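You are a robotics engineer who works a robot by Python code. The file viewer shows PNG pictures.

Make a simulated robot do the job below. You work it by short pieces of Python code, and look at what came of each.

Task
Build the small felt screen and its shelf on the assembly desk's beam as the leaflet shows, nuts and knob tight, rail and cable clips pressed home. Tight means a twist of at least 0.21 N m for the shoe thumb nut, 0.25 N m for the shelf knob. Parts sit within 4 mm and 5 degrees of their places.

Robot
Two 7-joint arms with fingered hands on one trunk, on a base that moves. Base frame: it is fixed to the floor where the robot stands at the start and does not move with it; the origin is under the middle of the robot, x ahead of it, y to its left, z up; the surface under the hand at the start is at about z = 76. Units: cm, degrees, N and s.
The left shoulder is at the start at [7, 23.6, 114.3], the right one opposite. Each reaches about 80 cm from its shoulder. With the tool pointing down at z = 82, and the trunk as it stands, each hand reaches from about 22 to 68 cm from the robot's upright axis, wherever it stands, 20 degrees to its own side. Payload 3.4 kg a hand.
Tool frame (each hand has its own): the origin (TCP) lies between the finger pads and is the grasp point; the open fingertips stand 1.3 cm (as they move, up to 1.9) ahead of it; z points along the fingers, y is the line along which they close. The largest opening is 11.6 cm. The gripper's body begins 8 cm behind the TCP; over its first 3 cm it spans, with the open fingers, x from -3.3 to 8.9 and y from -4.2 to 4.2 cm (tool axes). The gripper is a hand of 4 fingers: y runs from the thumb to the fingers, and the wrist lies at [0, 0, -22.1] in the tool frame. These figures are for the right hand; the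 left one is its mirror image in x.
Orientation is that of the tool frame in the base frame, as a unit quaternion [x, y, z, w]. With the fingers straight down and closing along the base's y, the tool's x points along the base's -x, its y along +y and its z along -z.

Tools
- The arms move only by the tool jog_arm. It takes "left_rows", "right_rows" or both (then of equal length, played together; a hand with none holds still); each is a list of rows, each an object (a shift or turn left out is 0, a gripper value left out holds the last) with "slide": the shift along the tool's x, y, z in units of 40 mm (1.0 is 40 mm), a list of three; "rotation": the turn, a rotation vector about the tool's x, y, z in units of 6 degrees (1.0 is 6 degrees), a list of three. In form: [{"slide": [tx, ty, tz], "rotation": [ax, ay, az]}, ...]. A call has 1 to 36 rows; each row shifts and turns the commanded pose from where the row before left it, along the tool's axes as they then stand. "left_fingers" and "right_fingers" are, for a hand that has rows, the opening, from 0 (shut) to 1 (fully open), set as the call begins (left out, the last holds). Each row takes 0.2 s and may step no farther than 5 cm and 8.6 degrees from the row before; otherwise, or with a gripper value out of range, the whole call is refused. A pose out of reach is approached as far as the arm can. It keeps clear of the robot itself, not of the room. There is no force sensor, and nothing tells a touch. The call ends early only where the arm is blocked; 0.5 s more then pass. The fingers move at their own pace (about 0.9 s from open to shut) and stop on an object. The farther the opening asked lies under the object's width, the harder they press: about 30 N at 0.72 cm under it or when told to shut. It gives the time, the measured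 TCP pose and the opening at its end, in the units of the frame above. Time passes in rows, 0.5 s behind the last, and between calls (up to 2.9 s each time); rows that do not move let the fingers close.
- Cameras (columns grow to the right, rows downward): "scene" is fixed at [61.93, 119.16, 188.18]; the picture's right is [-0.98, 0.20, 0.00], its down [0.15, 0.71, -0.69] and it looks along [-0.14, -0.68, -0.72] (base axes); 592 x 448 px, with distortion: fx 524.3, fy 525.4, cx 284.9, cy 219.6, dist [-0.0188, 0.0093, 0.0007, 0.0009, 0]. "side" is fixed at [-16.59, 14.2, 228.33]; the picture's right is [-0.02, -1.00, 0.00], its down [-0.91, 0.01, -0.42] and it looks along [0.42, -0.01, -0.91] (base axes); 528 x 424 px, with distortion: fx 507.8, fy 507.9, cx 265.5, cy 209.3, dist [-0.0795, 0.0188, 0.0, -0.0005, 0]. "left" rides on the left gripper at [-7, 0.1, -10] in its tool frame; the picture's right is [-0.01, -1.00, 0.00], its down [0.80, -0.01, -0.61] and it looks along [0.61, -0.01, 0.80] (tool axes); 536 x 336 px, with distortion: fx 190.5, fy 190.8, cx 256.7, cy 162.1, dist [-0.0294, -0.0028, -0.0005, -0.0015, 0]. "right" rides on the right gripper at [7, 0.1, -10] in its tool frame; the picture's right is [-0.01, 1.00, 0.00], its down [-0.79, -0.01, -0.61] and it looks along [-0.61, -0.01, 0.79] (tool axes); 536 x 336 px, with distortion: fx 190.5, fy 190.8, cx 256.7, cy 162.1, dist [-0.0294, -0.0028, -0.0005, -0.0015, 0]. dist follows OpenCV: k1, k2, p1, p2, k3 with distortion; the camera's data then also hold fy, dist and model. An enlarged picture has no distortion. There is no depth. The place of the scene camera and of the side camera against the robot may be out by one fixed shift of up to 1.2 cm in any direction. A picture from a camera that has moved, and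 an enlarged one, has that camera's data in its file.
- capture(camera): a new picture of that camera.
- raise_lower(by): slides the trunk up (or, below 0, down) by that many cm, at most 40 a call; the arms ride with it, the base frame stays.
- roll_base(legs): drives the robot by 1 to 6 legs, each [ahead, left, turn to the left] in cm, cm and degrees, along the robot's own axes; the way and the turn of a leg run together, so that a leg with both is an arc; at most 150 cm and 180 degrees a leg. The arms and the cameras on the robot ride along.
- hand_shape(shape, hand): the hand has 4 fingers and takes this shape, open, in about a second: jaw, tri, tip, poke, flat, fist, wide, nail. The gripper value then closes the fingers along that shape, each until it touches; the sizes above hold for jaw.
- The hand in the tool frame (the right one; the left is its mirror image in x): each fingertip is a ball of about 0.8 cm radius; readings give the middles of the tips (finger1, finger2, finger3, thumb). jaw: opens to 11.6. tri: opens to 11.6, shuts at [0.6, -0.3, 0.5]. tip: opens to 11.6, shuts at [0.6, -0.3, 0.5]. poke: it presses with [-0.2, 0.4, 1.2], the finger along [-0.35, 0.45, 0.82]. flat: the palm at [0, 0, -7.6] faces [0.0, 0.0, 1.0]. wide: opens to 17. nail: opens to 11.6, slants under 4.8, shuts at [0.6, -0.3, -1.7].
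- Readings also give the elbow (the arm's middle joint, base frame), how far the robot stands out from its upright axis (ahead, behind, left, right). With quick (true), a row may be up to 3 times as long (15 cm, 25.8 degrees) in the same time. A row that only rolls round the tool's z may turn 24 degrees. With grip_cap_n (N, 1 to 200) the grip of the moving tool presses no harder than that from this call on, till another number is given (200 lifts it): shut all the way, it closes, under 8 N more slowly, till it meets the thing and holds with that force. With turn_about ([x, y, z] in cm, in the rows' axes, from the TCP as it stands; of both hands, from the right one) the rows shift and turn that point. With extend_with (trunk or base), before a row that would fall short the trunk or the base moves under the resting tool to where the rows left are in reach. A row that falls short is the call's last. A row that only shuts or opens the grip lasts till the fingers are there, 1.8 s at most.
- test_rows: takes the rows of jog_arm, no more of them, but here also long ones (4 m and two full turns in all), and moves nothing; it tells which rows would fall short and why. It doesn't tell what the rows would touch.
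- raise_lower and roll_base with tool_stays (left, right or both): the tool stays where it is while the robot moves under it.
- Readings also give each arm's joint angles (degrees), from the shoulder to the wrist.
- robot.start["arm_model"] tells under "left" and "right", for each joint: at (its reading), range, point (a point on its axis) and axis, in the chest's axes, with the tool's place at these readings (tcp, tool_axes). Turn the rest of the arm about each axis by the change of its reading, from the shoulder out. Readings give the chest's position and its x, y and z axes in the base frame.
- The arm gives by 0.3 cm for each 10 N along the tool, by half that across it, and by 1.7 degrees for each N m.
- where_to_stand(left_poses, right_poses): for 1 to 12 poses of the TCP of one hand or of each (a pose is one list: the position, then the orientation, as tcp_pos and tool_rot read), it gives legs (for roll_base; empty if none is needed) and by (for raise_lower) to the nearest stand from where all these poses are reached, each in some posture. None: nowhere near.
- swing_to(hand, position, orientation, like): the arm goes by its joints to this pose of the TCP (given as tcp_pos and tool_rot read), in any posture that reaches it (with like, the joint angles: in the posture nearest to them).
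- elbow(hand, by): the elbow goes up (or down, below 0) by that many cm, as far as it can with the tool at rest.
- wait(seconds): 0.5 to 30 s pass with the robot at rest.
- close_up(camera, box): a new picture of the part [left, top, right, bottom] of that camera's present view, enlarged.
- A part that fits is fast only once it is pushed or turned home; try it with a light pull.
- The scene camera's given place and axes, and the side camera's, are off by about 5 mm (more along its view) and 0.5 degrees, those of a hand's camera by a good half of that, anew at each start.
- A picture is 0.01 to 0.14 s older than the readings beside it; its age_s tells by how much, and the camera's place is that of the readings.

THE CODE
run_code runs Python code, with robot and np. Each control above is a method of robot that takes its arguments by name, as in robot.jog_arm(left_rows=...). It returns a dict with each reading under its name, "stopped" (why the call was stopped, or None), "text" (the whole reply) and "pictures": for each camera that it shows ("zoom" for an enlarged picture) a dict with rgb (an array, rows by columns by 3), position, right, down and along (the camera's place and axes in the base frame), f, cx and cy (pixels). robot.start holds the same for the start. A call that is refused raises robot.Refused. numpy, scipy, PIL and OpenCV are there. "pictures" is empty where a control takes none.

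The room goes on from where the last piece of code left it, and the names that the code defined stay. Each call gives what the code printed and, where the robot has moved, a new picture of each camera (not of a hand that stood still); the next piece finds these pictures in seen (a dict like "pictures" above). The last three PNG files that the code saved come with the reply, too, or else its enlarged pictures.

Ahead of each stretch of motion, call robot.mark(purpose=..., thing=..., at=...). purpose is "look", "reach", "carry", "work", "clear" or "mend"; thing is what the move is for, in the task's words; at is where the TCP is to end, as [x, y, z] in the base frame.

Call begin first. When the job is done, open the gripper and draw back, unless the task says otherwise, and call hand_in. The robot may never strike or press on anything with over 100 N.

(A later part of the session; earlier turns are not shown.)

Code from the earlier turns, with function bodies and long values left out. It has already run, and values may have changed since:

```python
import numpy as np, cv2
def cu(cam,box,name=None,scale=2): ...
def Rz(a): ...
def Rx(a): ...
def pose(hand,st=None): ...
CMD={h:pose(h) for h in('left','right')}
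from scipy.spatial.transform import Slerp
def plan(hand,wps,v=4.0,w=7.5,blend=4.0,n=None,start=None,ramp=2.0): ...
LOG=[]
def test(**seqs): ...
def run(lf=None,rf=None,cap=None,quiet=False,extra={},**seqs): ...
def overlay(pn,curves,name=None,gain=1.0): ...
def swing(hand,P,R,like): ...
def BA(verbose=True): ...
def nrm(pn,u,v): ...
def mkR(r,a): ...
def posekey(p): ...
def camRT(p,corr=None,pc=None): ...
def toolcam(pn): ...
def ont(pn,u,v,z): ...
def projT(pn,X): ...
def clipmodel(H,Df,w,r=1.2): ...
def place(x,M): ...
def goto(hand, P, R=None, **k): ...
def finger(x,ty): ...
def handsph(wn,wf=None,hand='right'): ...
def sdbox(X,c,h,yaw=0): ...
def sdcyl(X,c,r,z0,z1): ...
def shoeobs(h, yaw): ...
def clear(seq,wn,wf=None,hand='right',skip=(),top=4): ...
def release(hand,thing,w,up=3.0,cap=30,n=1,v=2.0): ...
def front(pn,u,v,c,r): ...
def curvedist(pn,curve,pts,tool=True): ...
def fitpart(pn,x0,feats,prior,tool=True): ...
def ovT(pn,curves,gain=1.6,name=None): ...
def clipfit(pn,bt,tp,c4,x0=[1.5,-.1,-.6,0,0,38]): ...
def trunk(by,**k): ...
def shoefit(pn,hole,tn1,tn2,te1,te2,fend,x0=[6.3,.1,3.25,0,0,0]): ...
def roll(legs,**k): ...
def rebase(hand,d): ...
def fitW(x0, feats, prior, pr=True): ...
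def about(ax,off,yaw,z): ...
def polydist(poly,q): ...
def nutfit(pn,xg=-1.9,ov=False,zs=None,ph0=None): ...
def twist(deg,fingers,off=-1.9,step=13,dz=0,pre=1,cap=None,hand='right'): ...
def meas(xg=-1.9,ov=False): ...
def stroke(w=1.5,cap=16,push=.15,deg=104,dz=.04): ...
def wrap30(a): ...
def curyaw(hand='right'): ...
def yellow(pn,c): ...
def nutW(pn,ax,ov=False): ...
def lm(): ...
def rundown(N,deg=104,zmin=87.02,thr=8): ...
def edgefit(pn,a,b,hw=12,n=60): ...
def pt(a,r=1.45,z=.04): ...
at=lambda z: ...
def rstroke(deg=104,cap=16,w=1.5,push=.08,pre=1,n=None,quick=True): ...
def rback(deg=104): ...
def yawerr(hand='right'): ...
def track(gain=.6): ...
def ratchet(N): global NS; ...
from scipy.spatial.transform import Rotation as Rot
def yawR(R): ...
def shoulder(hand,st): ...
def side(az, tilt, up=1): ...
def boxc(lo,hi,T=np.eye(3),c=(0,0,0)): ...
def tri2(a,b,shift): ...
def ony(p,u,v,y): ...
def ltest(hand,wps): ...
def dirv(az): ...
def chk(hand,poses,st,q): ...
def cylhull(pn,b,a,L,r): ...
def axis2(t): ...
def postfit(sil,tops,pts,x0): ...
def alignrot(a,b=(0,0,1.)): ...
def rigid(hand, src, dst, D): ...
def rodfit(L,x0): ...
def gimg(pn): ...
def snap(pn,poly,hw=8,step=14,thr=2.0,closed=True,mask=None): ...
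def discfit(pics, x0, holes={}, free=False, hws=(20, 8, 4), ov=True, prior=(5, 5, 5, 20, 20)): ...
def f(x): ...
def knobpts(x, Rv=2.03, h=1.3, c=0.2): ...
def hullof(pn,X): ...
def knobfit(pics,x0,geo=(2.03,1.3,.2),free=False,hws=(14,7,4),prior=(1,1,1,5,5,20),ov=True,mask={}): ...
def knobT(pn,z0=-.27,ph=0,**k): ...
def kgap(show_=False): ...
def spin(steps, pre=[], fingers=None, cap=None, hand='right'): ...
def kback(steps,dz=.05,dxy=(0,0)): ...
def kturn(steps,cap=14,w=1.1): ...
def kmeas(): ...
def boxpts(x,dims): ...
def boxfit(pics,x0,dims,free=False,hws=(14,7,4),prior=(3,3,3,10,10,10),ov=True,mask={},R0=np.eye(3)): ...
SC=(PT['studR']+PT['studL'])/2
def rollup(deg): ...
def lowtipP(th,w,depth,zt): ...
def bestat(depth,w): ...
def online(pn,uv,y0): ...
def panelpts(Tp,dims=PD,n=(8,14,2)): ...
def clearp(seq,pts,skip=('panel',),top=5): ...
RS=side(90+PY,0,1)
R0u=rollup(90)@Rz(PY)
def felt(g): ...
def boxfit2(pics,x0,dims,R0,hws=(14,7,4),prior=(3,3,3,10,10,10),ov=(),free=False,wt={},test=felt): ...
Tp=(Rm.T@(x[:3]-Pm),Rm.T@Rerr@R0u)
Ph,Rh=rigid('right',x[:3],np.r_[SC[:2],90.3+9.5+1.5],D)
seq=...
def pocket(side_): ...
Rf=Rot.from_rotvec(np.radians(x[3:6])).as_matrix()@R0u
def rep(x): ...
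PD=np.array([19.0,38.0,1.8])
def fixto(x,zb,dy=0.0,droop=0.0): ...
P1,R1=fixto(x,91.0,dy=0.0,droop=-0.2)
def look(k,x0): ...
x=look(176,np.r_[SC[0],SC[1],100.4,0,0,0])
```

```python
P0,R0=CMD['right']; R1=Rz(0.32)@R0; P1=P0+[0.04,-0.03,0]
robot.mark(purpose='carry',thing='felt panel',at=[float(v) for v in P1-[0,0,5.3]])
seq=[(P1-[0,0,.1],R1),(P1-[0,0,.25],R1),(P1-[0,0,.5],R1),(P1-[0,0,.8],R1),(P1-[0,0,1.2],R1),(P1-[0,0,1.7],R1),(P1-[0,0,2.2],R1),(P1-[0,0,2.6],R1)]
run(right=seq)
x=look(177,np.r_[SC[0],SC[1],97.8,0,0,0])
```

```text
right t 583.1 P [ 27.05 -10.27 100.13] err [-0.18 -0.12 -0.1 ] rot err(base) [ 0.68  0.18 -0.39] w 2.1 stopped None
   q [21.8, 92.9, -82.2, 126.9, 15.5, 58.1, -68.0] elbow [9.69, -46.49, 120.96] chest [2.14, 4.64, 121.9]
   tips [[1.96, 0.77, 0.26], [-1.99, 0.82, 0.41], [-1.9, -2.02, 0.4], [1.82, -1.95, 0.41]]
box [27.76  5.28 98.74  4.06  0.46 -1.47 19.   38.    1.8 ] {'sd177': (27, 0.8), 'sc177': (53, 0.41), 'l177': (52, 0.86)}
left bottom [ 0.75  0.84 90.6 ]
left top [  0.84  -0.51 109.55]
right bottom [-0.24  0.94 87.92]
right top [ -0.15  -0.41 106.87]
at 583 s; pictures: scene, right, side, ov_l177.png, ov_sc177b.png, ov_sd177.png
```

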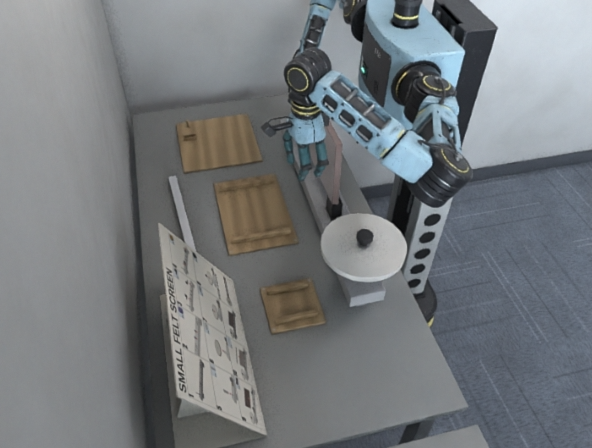

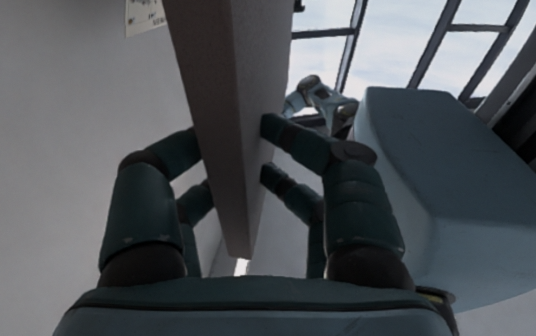

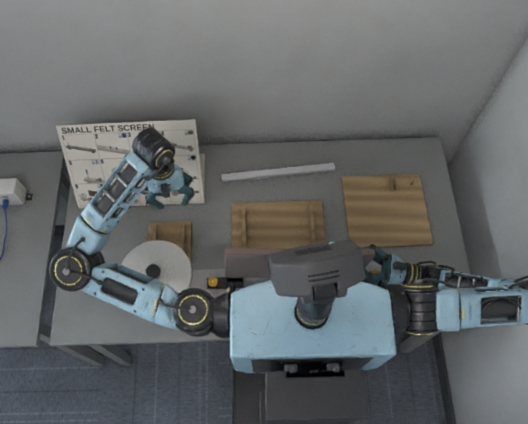

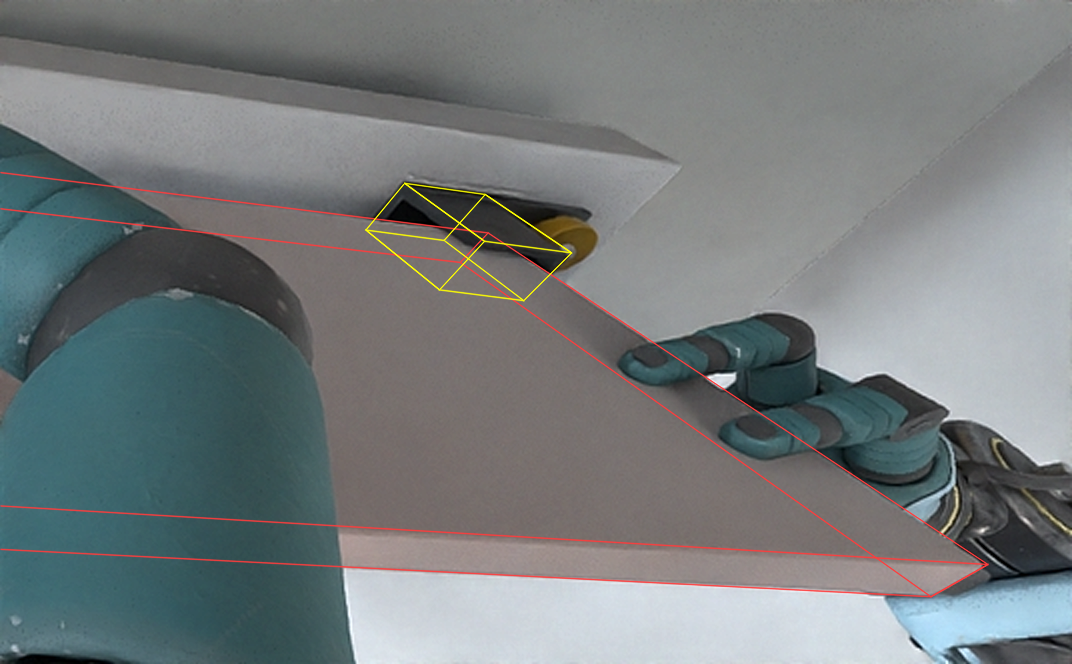

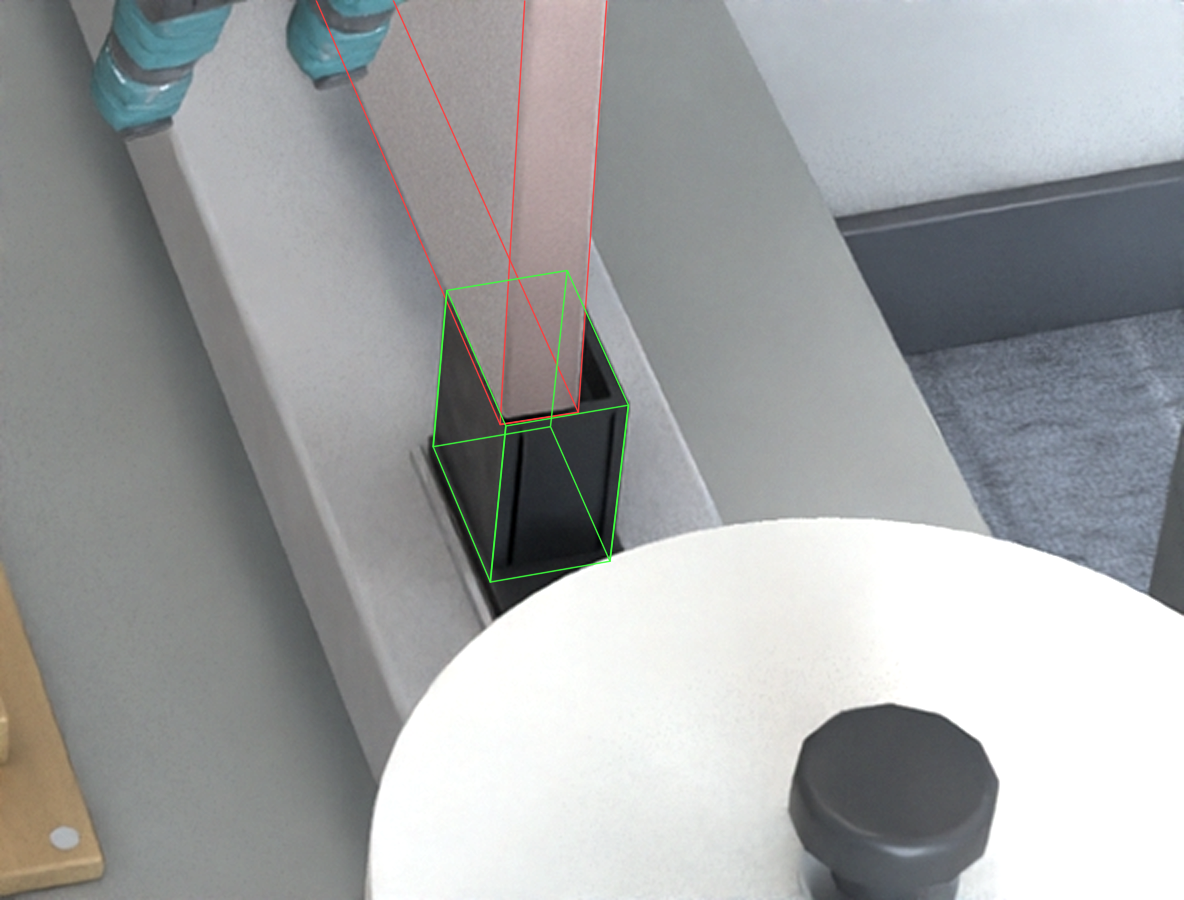

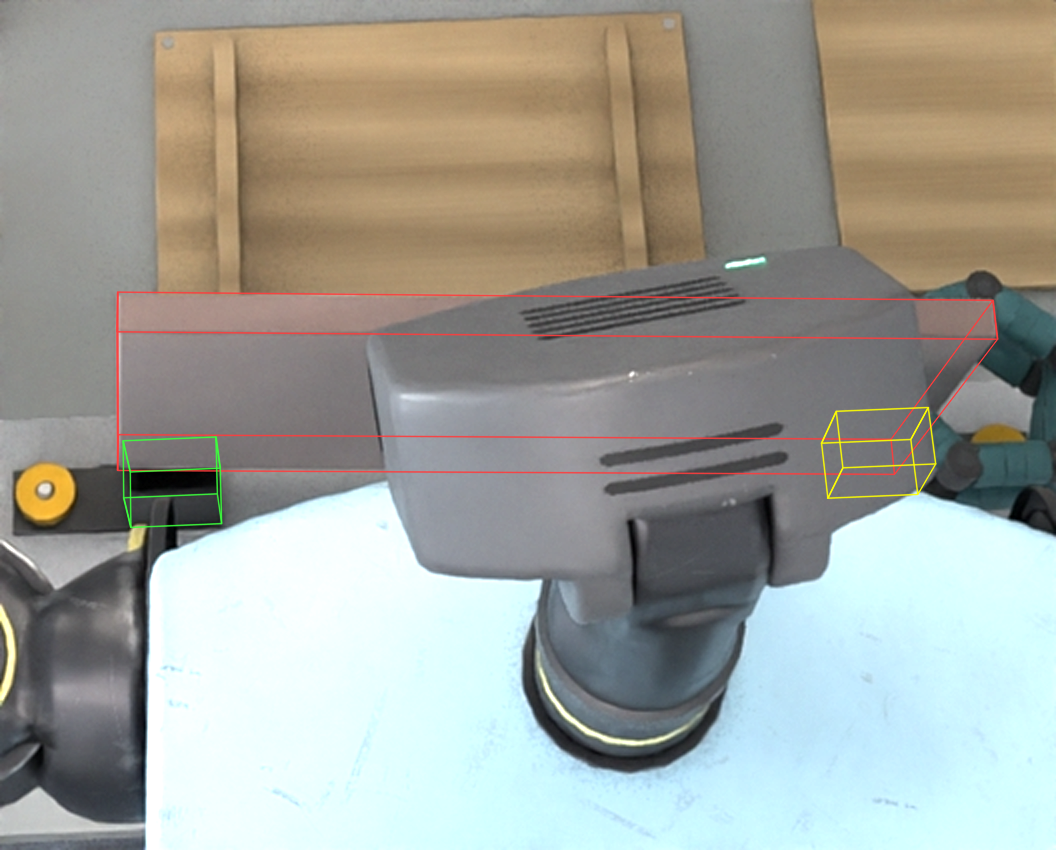

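```python
P0,R0=CMD['right']; P1=P0+[0.15,-0.25,1.5]
robot.mark(purpose='mend',thing='felt panel',at=[float(v) for v in P1])
run(right=plan('right',[(P1,Rz(1.2)@R0)],v=.5,w=.6))
x=look(178,np.r_[SC[0],SC[1],99.8,2.3,0,0])
```

```text
right t 584.7 P [ 27.42 -10.31 101.62] err [ 0.04  0.09 -0.11] rot err(base) [-0.24  0.18 -0.32] w 2.1 stopped None
   q [22.9, 95.9, -80.5, 129.2, 14.6, 57.7, -64.8] elbow [9.32, -46.63, 122.08] chest [2.16, 4.68, 121.89]
   tips [[1.96, 0.77, 0.26], [-1.99, 0.82, 0.41], [-1.91, -1.93, 0.39], [1.78, -1.93, 0.32]]
box [27.08  4.73 98.56 -1.39  0.6   1.58 19.   38.    1.8 ] {'sd178': (5, 0.85), 'sc178': (2, 0.5), 'l178': (23, 0.53)}
left bottom [-1.01 -0.55 88.61]
left top [ -0.8   -0.1  107.61]
right bottom [ 0.02 -0.53 89.51]
right top [  0.23  -0.07 108.51]
at 585 s; pictures: scene, right, side, ov_l178.png, ov_sc178b.png, ov_sd178.png
```

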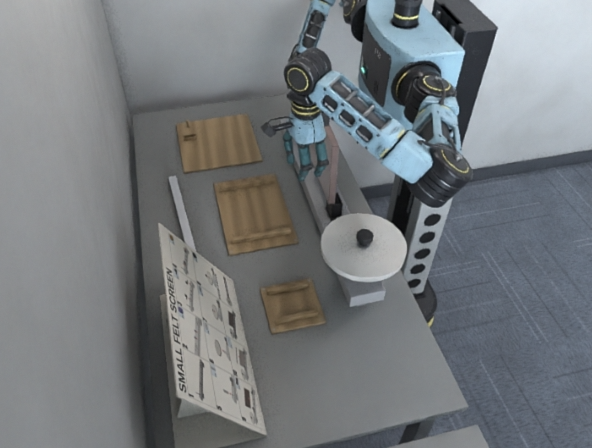

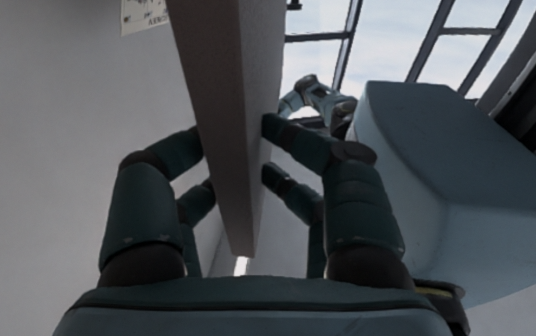

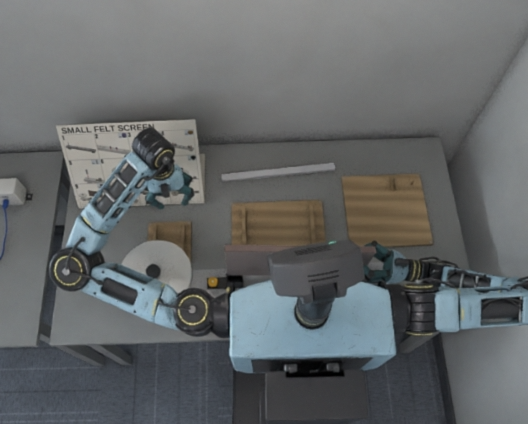

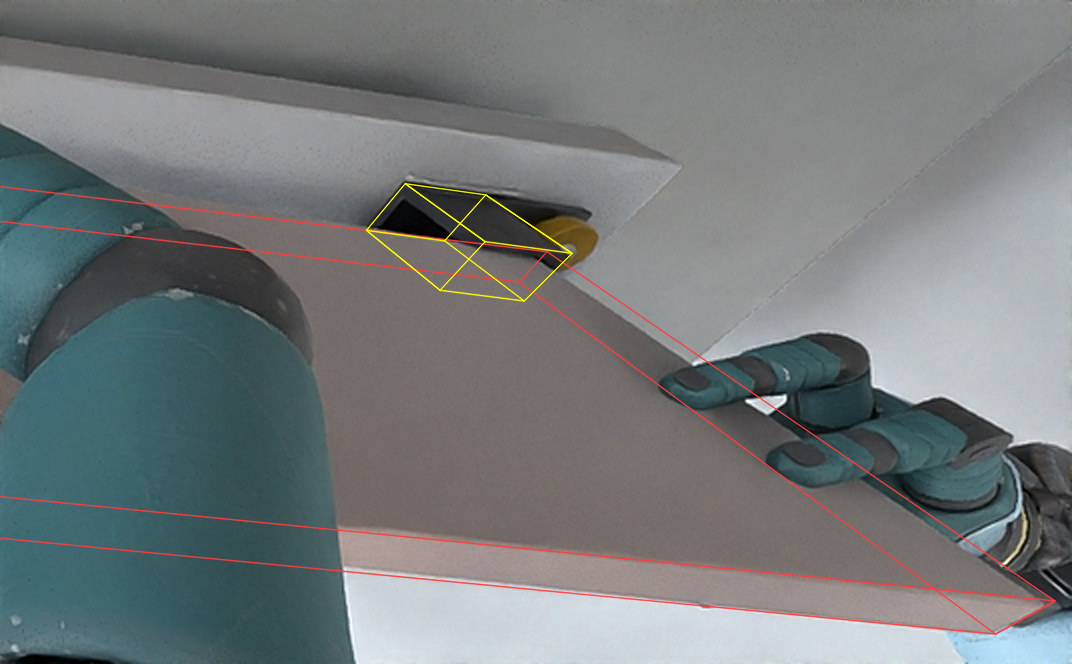

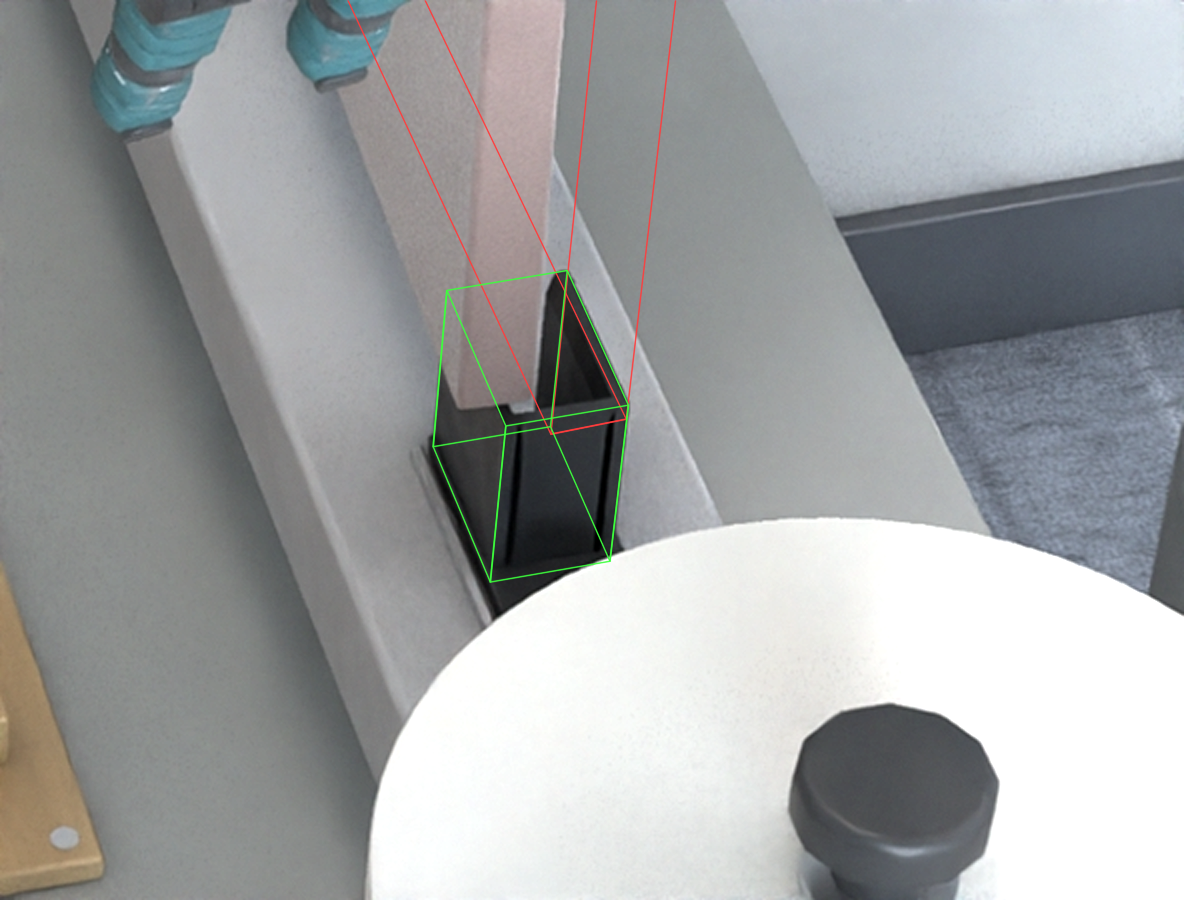

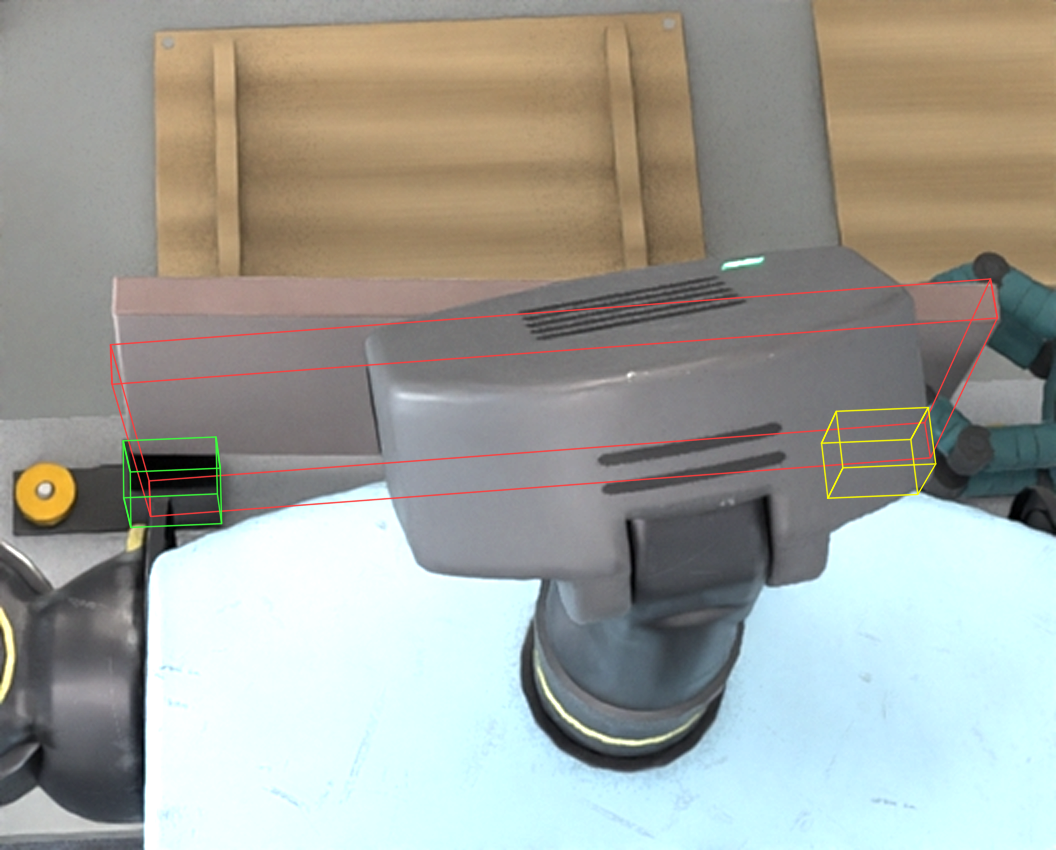

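```python
def refit(k,x0,hws=(20,12,7,4),ov=True):
    x=boxfit2([f'sd{k}',f'sc{k}',f'l{k}'],x0,PD,R0u,hws=hws,wt={f'l{k}':.5}); rep(x)
    Rf=Rot.from_rotvec(np.radians(x[3:6])).as_matrix()@R0u
    if ov:
        for pn in[f'l{k}',f'sc{k}b',f'sd{k}']: overlay(pn,[boxc(-x[6:]/2,x[6:]/2,Rf,x[:3]),pocket(1),pocket(-1)],gain=1.6)
    Pm,Rm=pose('right'); print('in hand',np.degrees(Rot.from_matrix(Rf@R0u.T@(rollup(90)@RS)@Rm.T).as_rotvec()).round(2))
    return x
x=refit(178,np.r_[SC[0]+.85,SC[1],99.5,1.5,0,-2.6])
```

```text
box [28.23  5.02 99.39  1.36  0.69 -2.56 19.   38.    1.8 ] {'sd178': (34, 0.85), 'sc178': (46, 0.41), 'l178': (57, 0.71)}
left bottom [ 1.52  0.15 90.35]
left top [  1.72  -0.32 109.34]
right bottom [-0.19  0.19 89.44]
right top [  0.02  -0.27 108.44]
in hand [-4.89 -0.42  8.36]
at 585 s; pictures: ov_l178.png, ov_sc178b.png, ov_sd178.png
```

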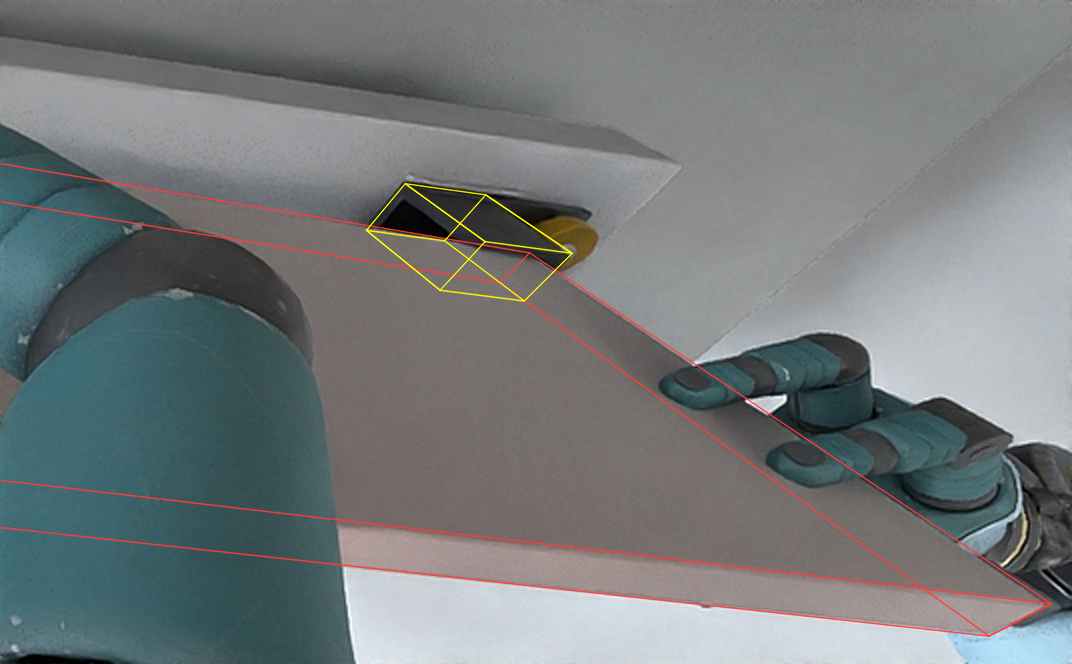

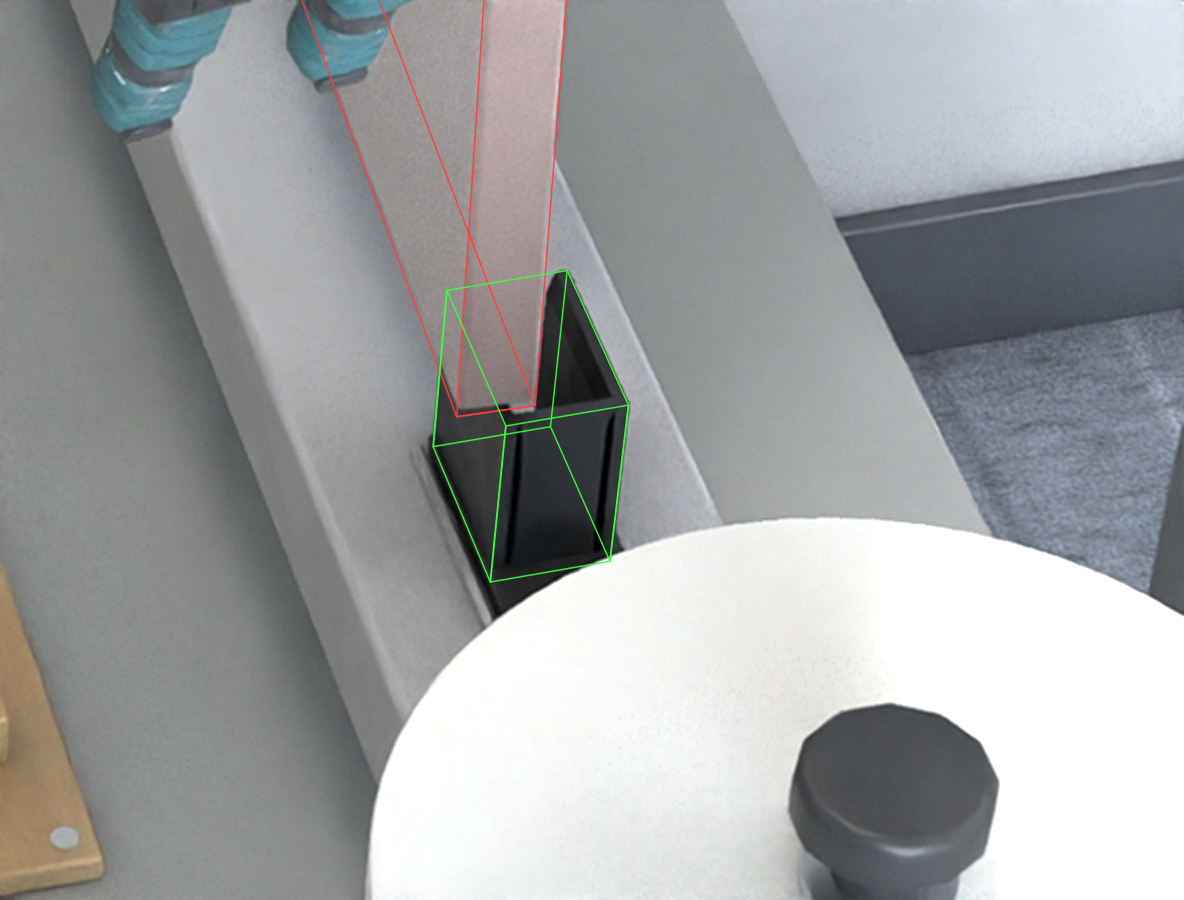

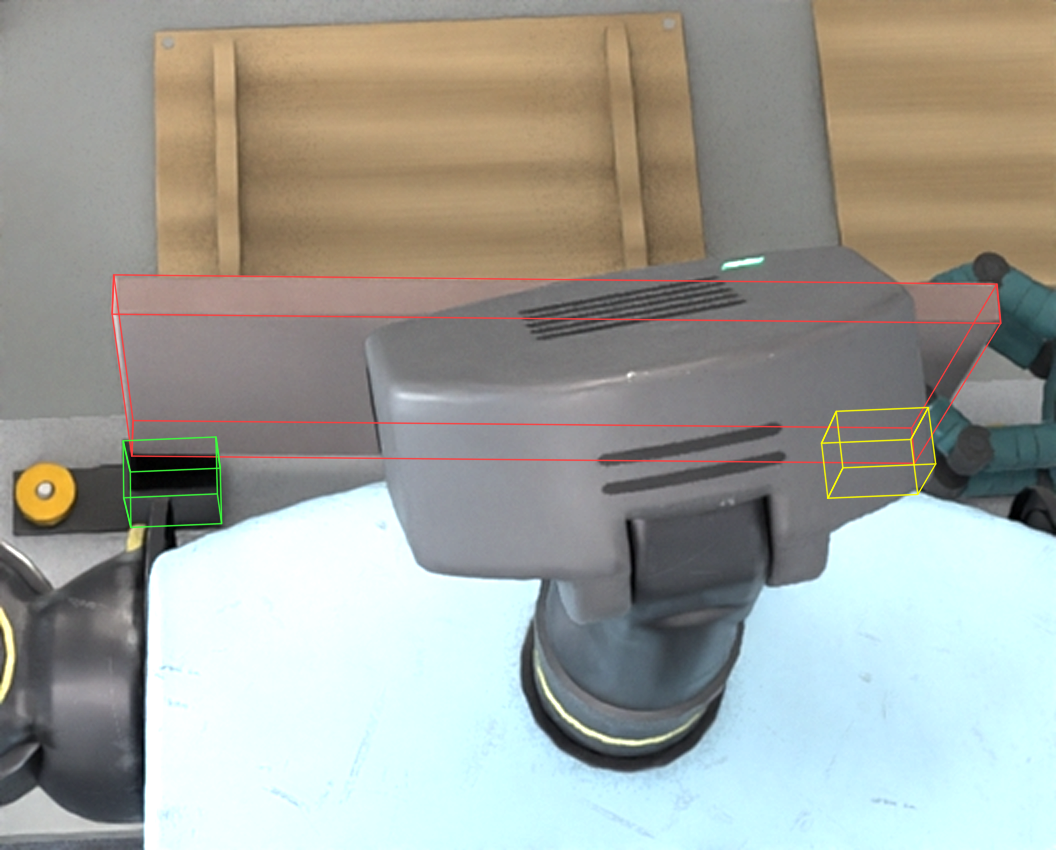

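```python
def pivot(x,zr,tilt,dxl=0.0,dy=0.0):
    Rerr=Rot.from_rotvec(np.radians(x[3:6])).as_matrix(); Rf=Rerr@R0u
    src=x[:3]+Rf@[-9.5,-17,0]; dst=np.r_[SC[:2],0]+Rz(1.62)@[0,-17+dy,zr]
    return rigid('right',src,dst,Rz(-np.degrees(dxl/36))@Rx(tilt)@Rerr.T)
P1,R1=pivot(x,89.55,2.1,dxl=-0.05,dy=0.0); P0,R0=CMD['right']; print(P1-P0,np.degrees(Rot.from_matrix(R1@R0.T).as_rotvec()))
robot.mark(purpose='mend',thing='felt panel',at=[float(v) for v in P1])
run(right=plan('right',[(P0*.6+P1*.4,Rx(0.8)@Rz(0.4)@R0),(P1,R1)],v=.5,w=.8,blend=.1))
def shots(k):
    cu('left',[350,115,530,228],f'l{k}'); cu('scene',[270,110,400,240],f'sc{k}'); cu('side',[205,225,385,315],f'sd{k}'); cu('scene',[290,170,389,245],f'sc{k}b')
shots(179); x=refit(179,np.r_[SC[0],SC[1],99.65,2,0,0])
```

```text
[-0.11 -0.37  0.07] [ 0.74 -0.74  2.63]
right t 586.4 P [ 27.35 -10.78 101.72] err [ 0.07 -0.01 -0.08] rot err(base) [-0.38  0.2  -0.28] w 2.14 stopped None
   q [23.3, 95.0, -79.5, 127.2, 11.8, 60.3, -62.0] elbow [9.67, -46.55, 121.77] chest [2.18, 4.69, 121.9]
   tips [[1.96, 0.77, 0.26], [-1.99, 0.82, 0.41], [-1.88, -1.9, 0.34], [1.89, -1.97, 0.36]]
box [27.23  4.77 99.58  1.79  4.69 -2.03 19.   38.    1.8 ] {'sd179': (38, 0.78), 'sc179': (16, 0.52), 'l179': (58, 0.8)}
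left bottom [-0.3   0.03 90.73]
left top [  1.23  -0.63 109.65]
right bottom [-1.7   0.08 89.52]
right top [ -0.17  -0.59 108.44]
in hand [-4.82  4.06  6.43]
at 586 s; pictures: scene, right, side, ov_l179.png, ov_sc179b.png, ov_sd179.png
```

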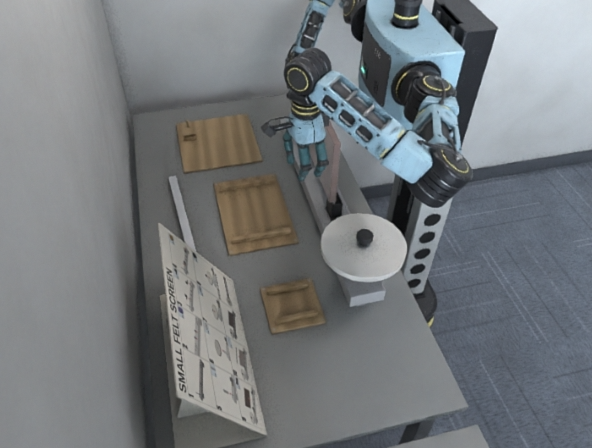

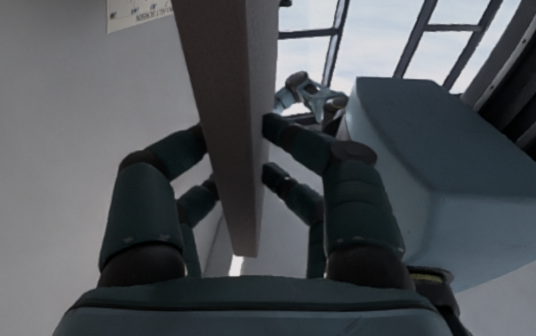

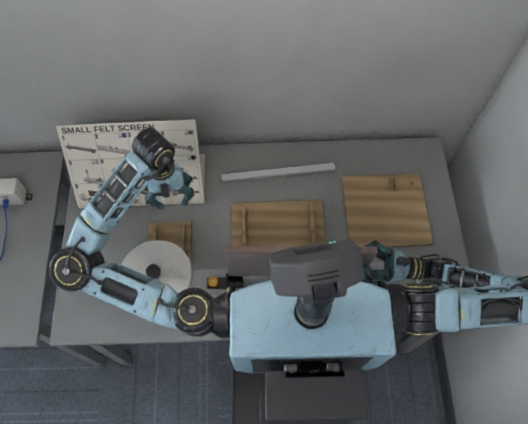

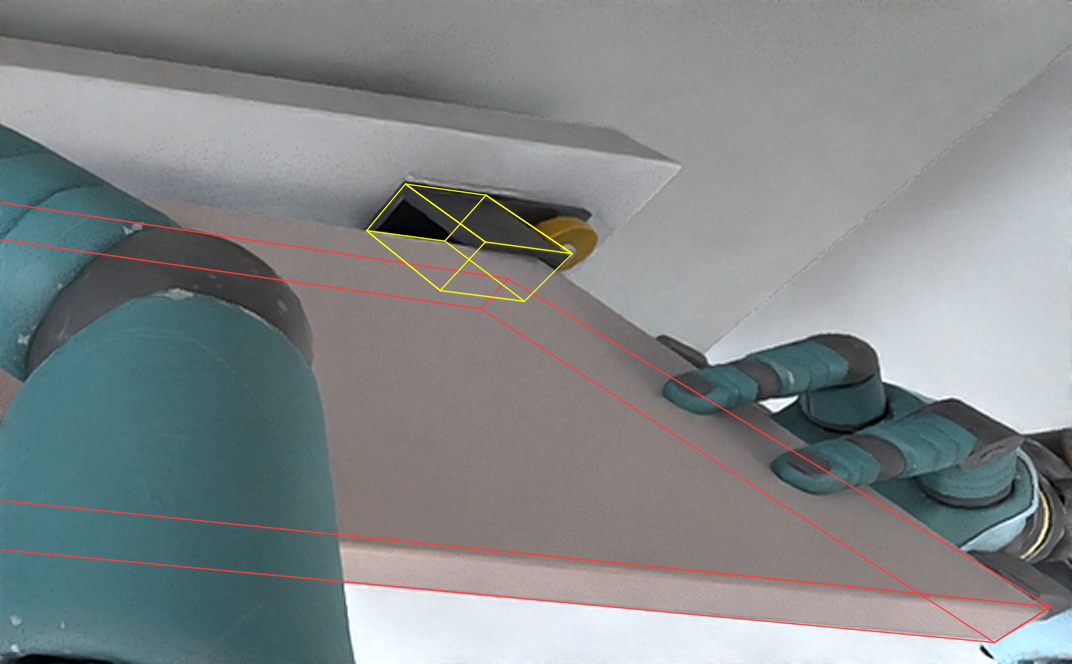

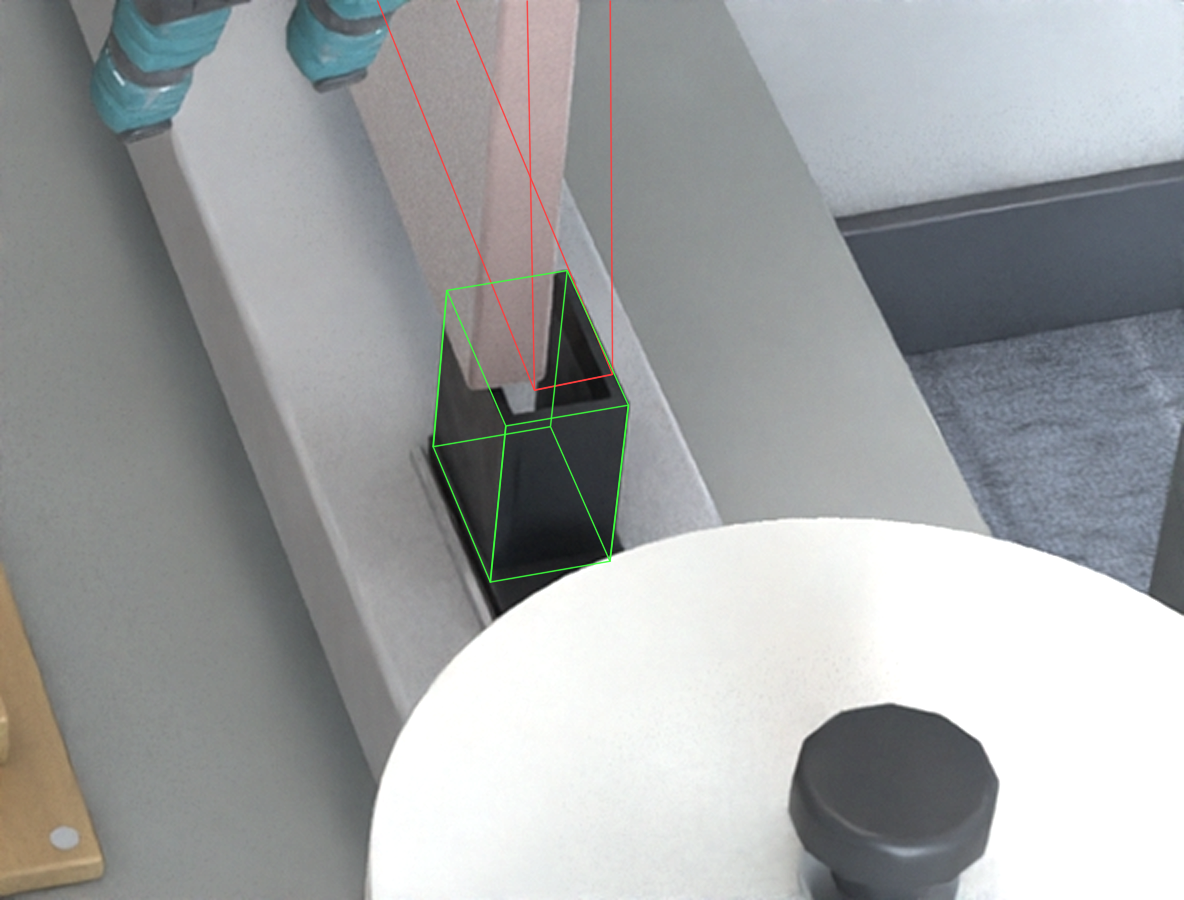

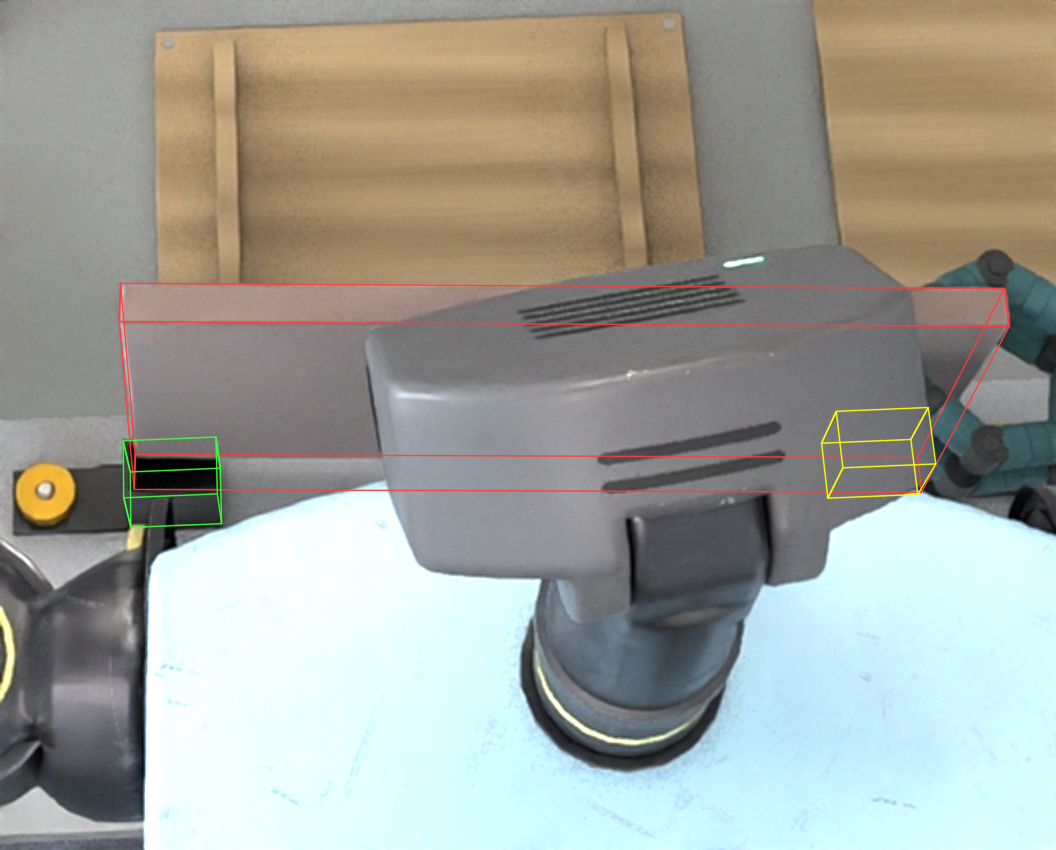

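```python
def refit2(k,x0,ov=True):
    best=None
    for dyaw in(-2.4,-1.6,-.8,0,.8,1.6):
        y=np.array(x0,float); y[5]+=dyaw; y[0]-=np.radians(dyaw)*17
        import io,contextlib
        with contextlib.redirect_stdout(io.StringIO()):
            z=boxfit2([f'sd{k}',f'sc{k}',f'l{k}'],y,PD,R0u,hws=(14,7,4),wt={f'l{k}':.5},prior=(3,3,3,10,.5,10))
        c=np.array([[i,j,kk] for i in(-.5,.5) for j in(-.5,.5) for kk in(-.5,.5)])*PD@(Rot.from_rotvec(np.radians(z[3:6])).as_matrix()@R0u).T+z[:3]; sc=0
        for pn in(f'sd{k}',f'sc{k}',f'l{k}'):
            h=hullof(pn,c); q=snap(pn,h,4,step=12); sc+=(np.abs(polydist(h,q))<1.5).sum() if len(q) else 0
        if best is None or sc>best[0]: best=(sc,z)
    return refit(k,best[1][:6],hws=(7,4),ov=ov)
x=refit2(179,np.r_[SC[0],SC[1],99.6,1.8,0,0])
for l in LOG[-8:]: print(l['time_s'],l['right_width'],l['right_fingertips'])
```

```text
box [27.98  4.72 99.58  1.82 -0.02 -2.17 19.   38.    1.8 ] {'sd179': (36, 0.9), 'sc179': (49, 0.33), 'l179': (57, 1.01)}
left bottom [ 1.25 -0.07 90.69]
left top [  1.21  -0.68 109.68]
right bottom [-0.2  -0.03 89.49]
right top [ -0.23  -0.63 108.48]
in hand [-5.13 -0.63  6.01]
569.8 2.15 [[1.91, 1.24, 0.62], [-1.88, 1.15, 0.62], [-1.95, -1.41, 0.02], [1.82, -1.47, 0.04]]
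574.3 2.11 [[1.95, 0.74, 0.26], [-1.91, 0.76, 0.29], [-1.91, -2.01, 0.52], [1.79, -1.94, 0.46]]
575.6 2.13 [[1.95, 0.74, 0.26], [-1.88, 0.73, 0.28], [-1.91, -2.01, 0.52], [1.76, -2.12, 0.49]]
578.5 2.1 [[1.95, 0.74, 0.26], [-1.88, 0.73, 0.28], [-1.91, -2.01, 0.52], [1.76, -2.12, 0.49]]
580.0 2.1 [[1.95, 0.74, 0.26], [-1.88, 0.73, 0.28], [-1.91, -2.01, 0.52], [1.82, -1.95, 0.41]]
583.1 2.1 [[1.96, 0.77, 0.26], [-1.99, 0.82, 0.41], [-1.9, -2.02, 0.4], [1.82, -1.95, 0.41]]
584.7 2.1 [[1.96, 0.77, 0.26], [-1.99, 0.82, 0.41], [-1.91, -1.93, 0.39], [1.78, -1.93, 0.32]]
586.4 2.14 [[1.96, 0.77, 0.26], [-1.99, 0.82, 0.41], [-1.88, -1.9, 0.34], [1.89, -1.97, 0.36]]
at 586 s; pictures: ov_l179.png, ov_sc179b.png, ov_sd179.png
```

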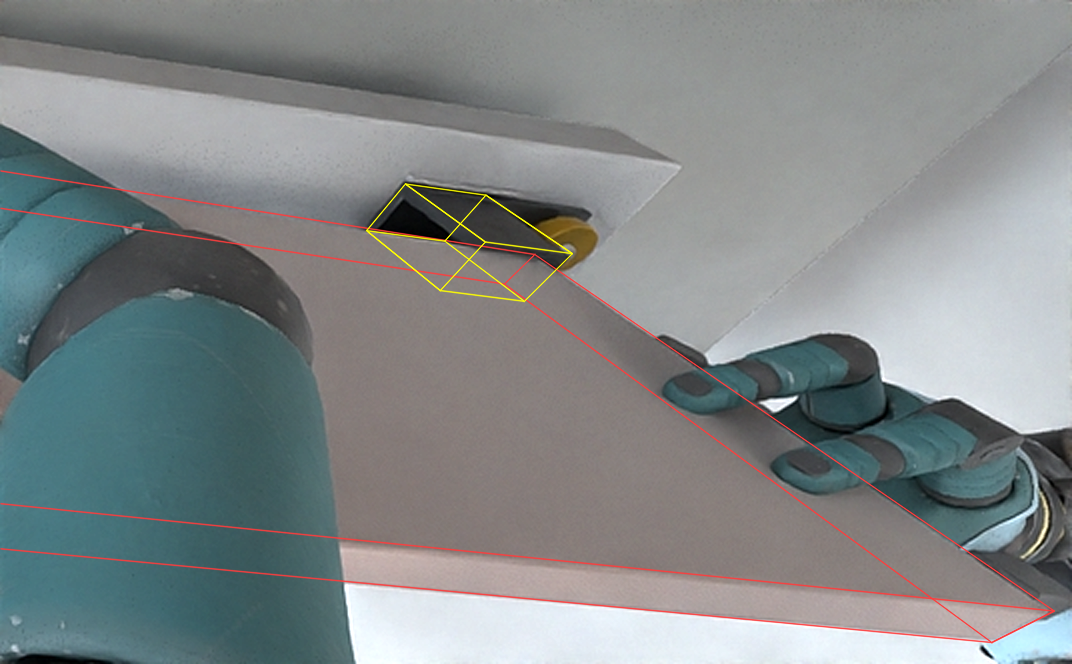

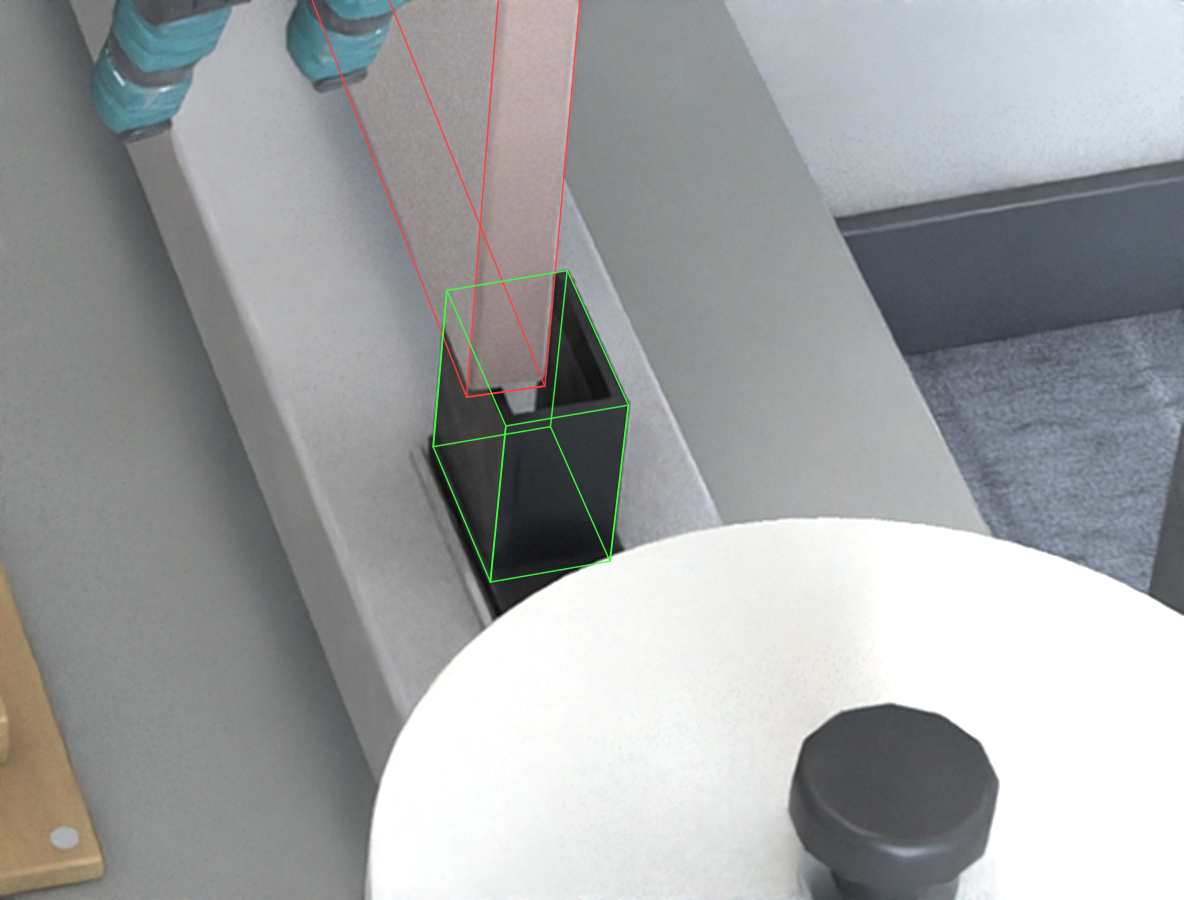

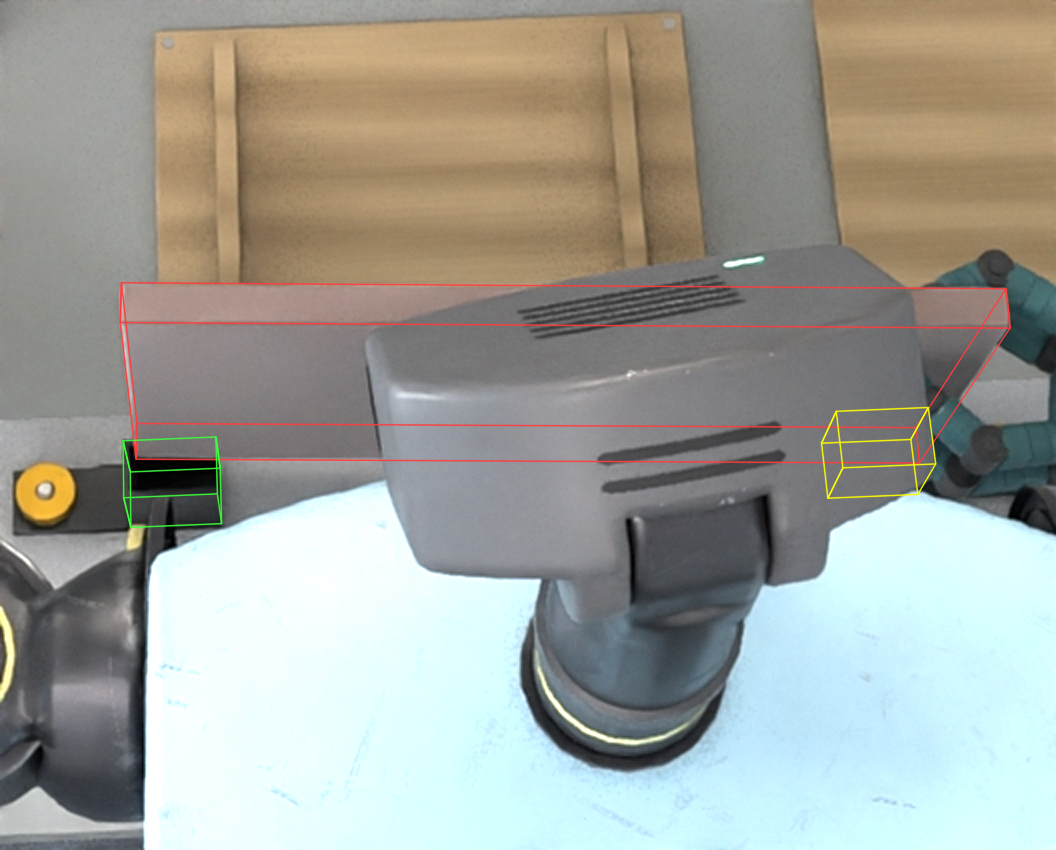

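```python
P1,R1=pivot(x,89.6,2.15,dxl=-0.1,dy=0.05); P0,R0=CMD['right']; print(P1-P0,np.degrees(Rot.from_matrix(R1@R0.T).as_rotvec()))
robot.mark(purpose='mend',thing='felt panel',at=[float(v) for v in P1])
run(right=plan('right',[(P1,R1)],v=.5,w=.8))
shots(180); x=refit2(180,np.r_[SC[0],SC[1],99.7,2,0,0])
```

```text
[ 0.07 -0.01  0.06] [ 0.33 -0.02  2.33]
right t 587.6 P [ 27.45 -10.8  101.76] err [ 0.1  -0.02 -0.1 ] rot err(base) [-0.48  0.18 -0.55] w 2.14 stopped None
   q [23.8, 93.9, -78.5, 125.9, 9.8, 61.5, -59.2] elbow [9.81, -46.36, 121.33] chest [2.17, 4.69, 121.9]
   tips [[1.9, 0.95, 0.33], [-1.86, 0.89, 0.39], [-1.96, -1.81, 0.35], [1.89, -1.97, 0.36]]
box [27.77  4.62 99.66  2.03  0.51 -0.98 19.   38.    1.8 ] {'sd180': (28, 0.75), 'sc180': (54, 0.43), 'l180': (56, 0.66)}
left bottom [ 0.55 -0.12 90.84]
left top [  0.7   -0.8  109.83]
right bottom [-0.11 -0.09 89.5 ]
right top [  0.03  -0.77 108.48]
in hand [-5.11 -0.27  5.16]
at 588 s; pictures: scene, side, ov_l180.png, ov_sc180b.png, ov_sd180.png
```

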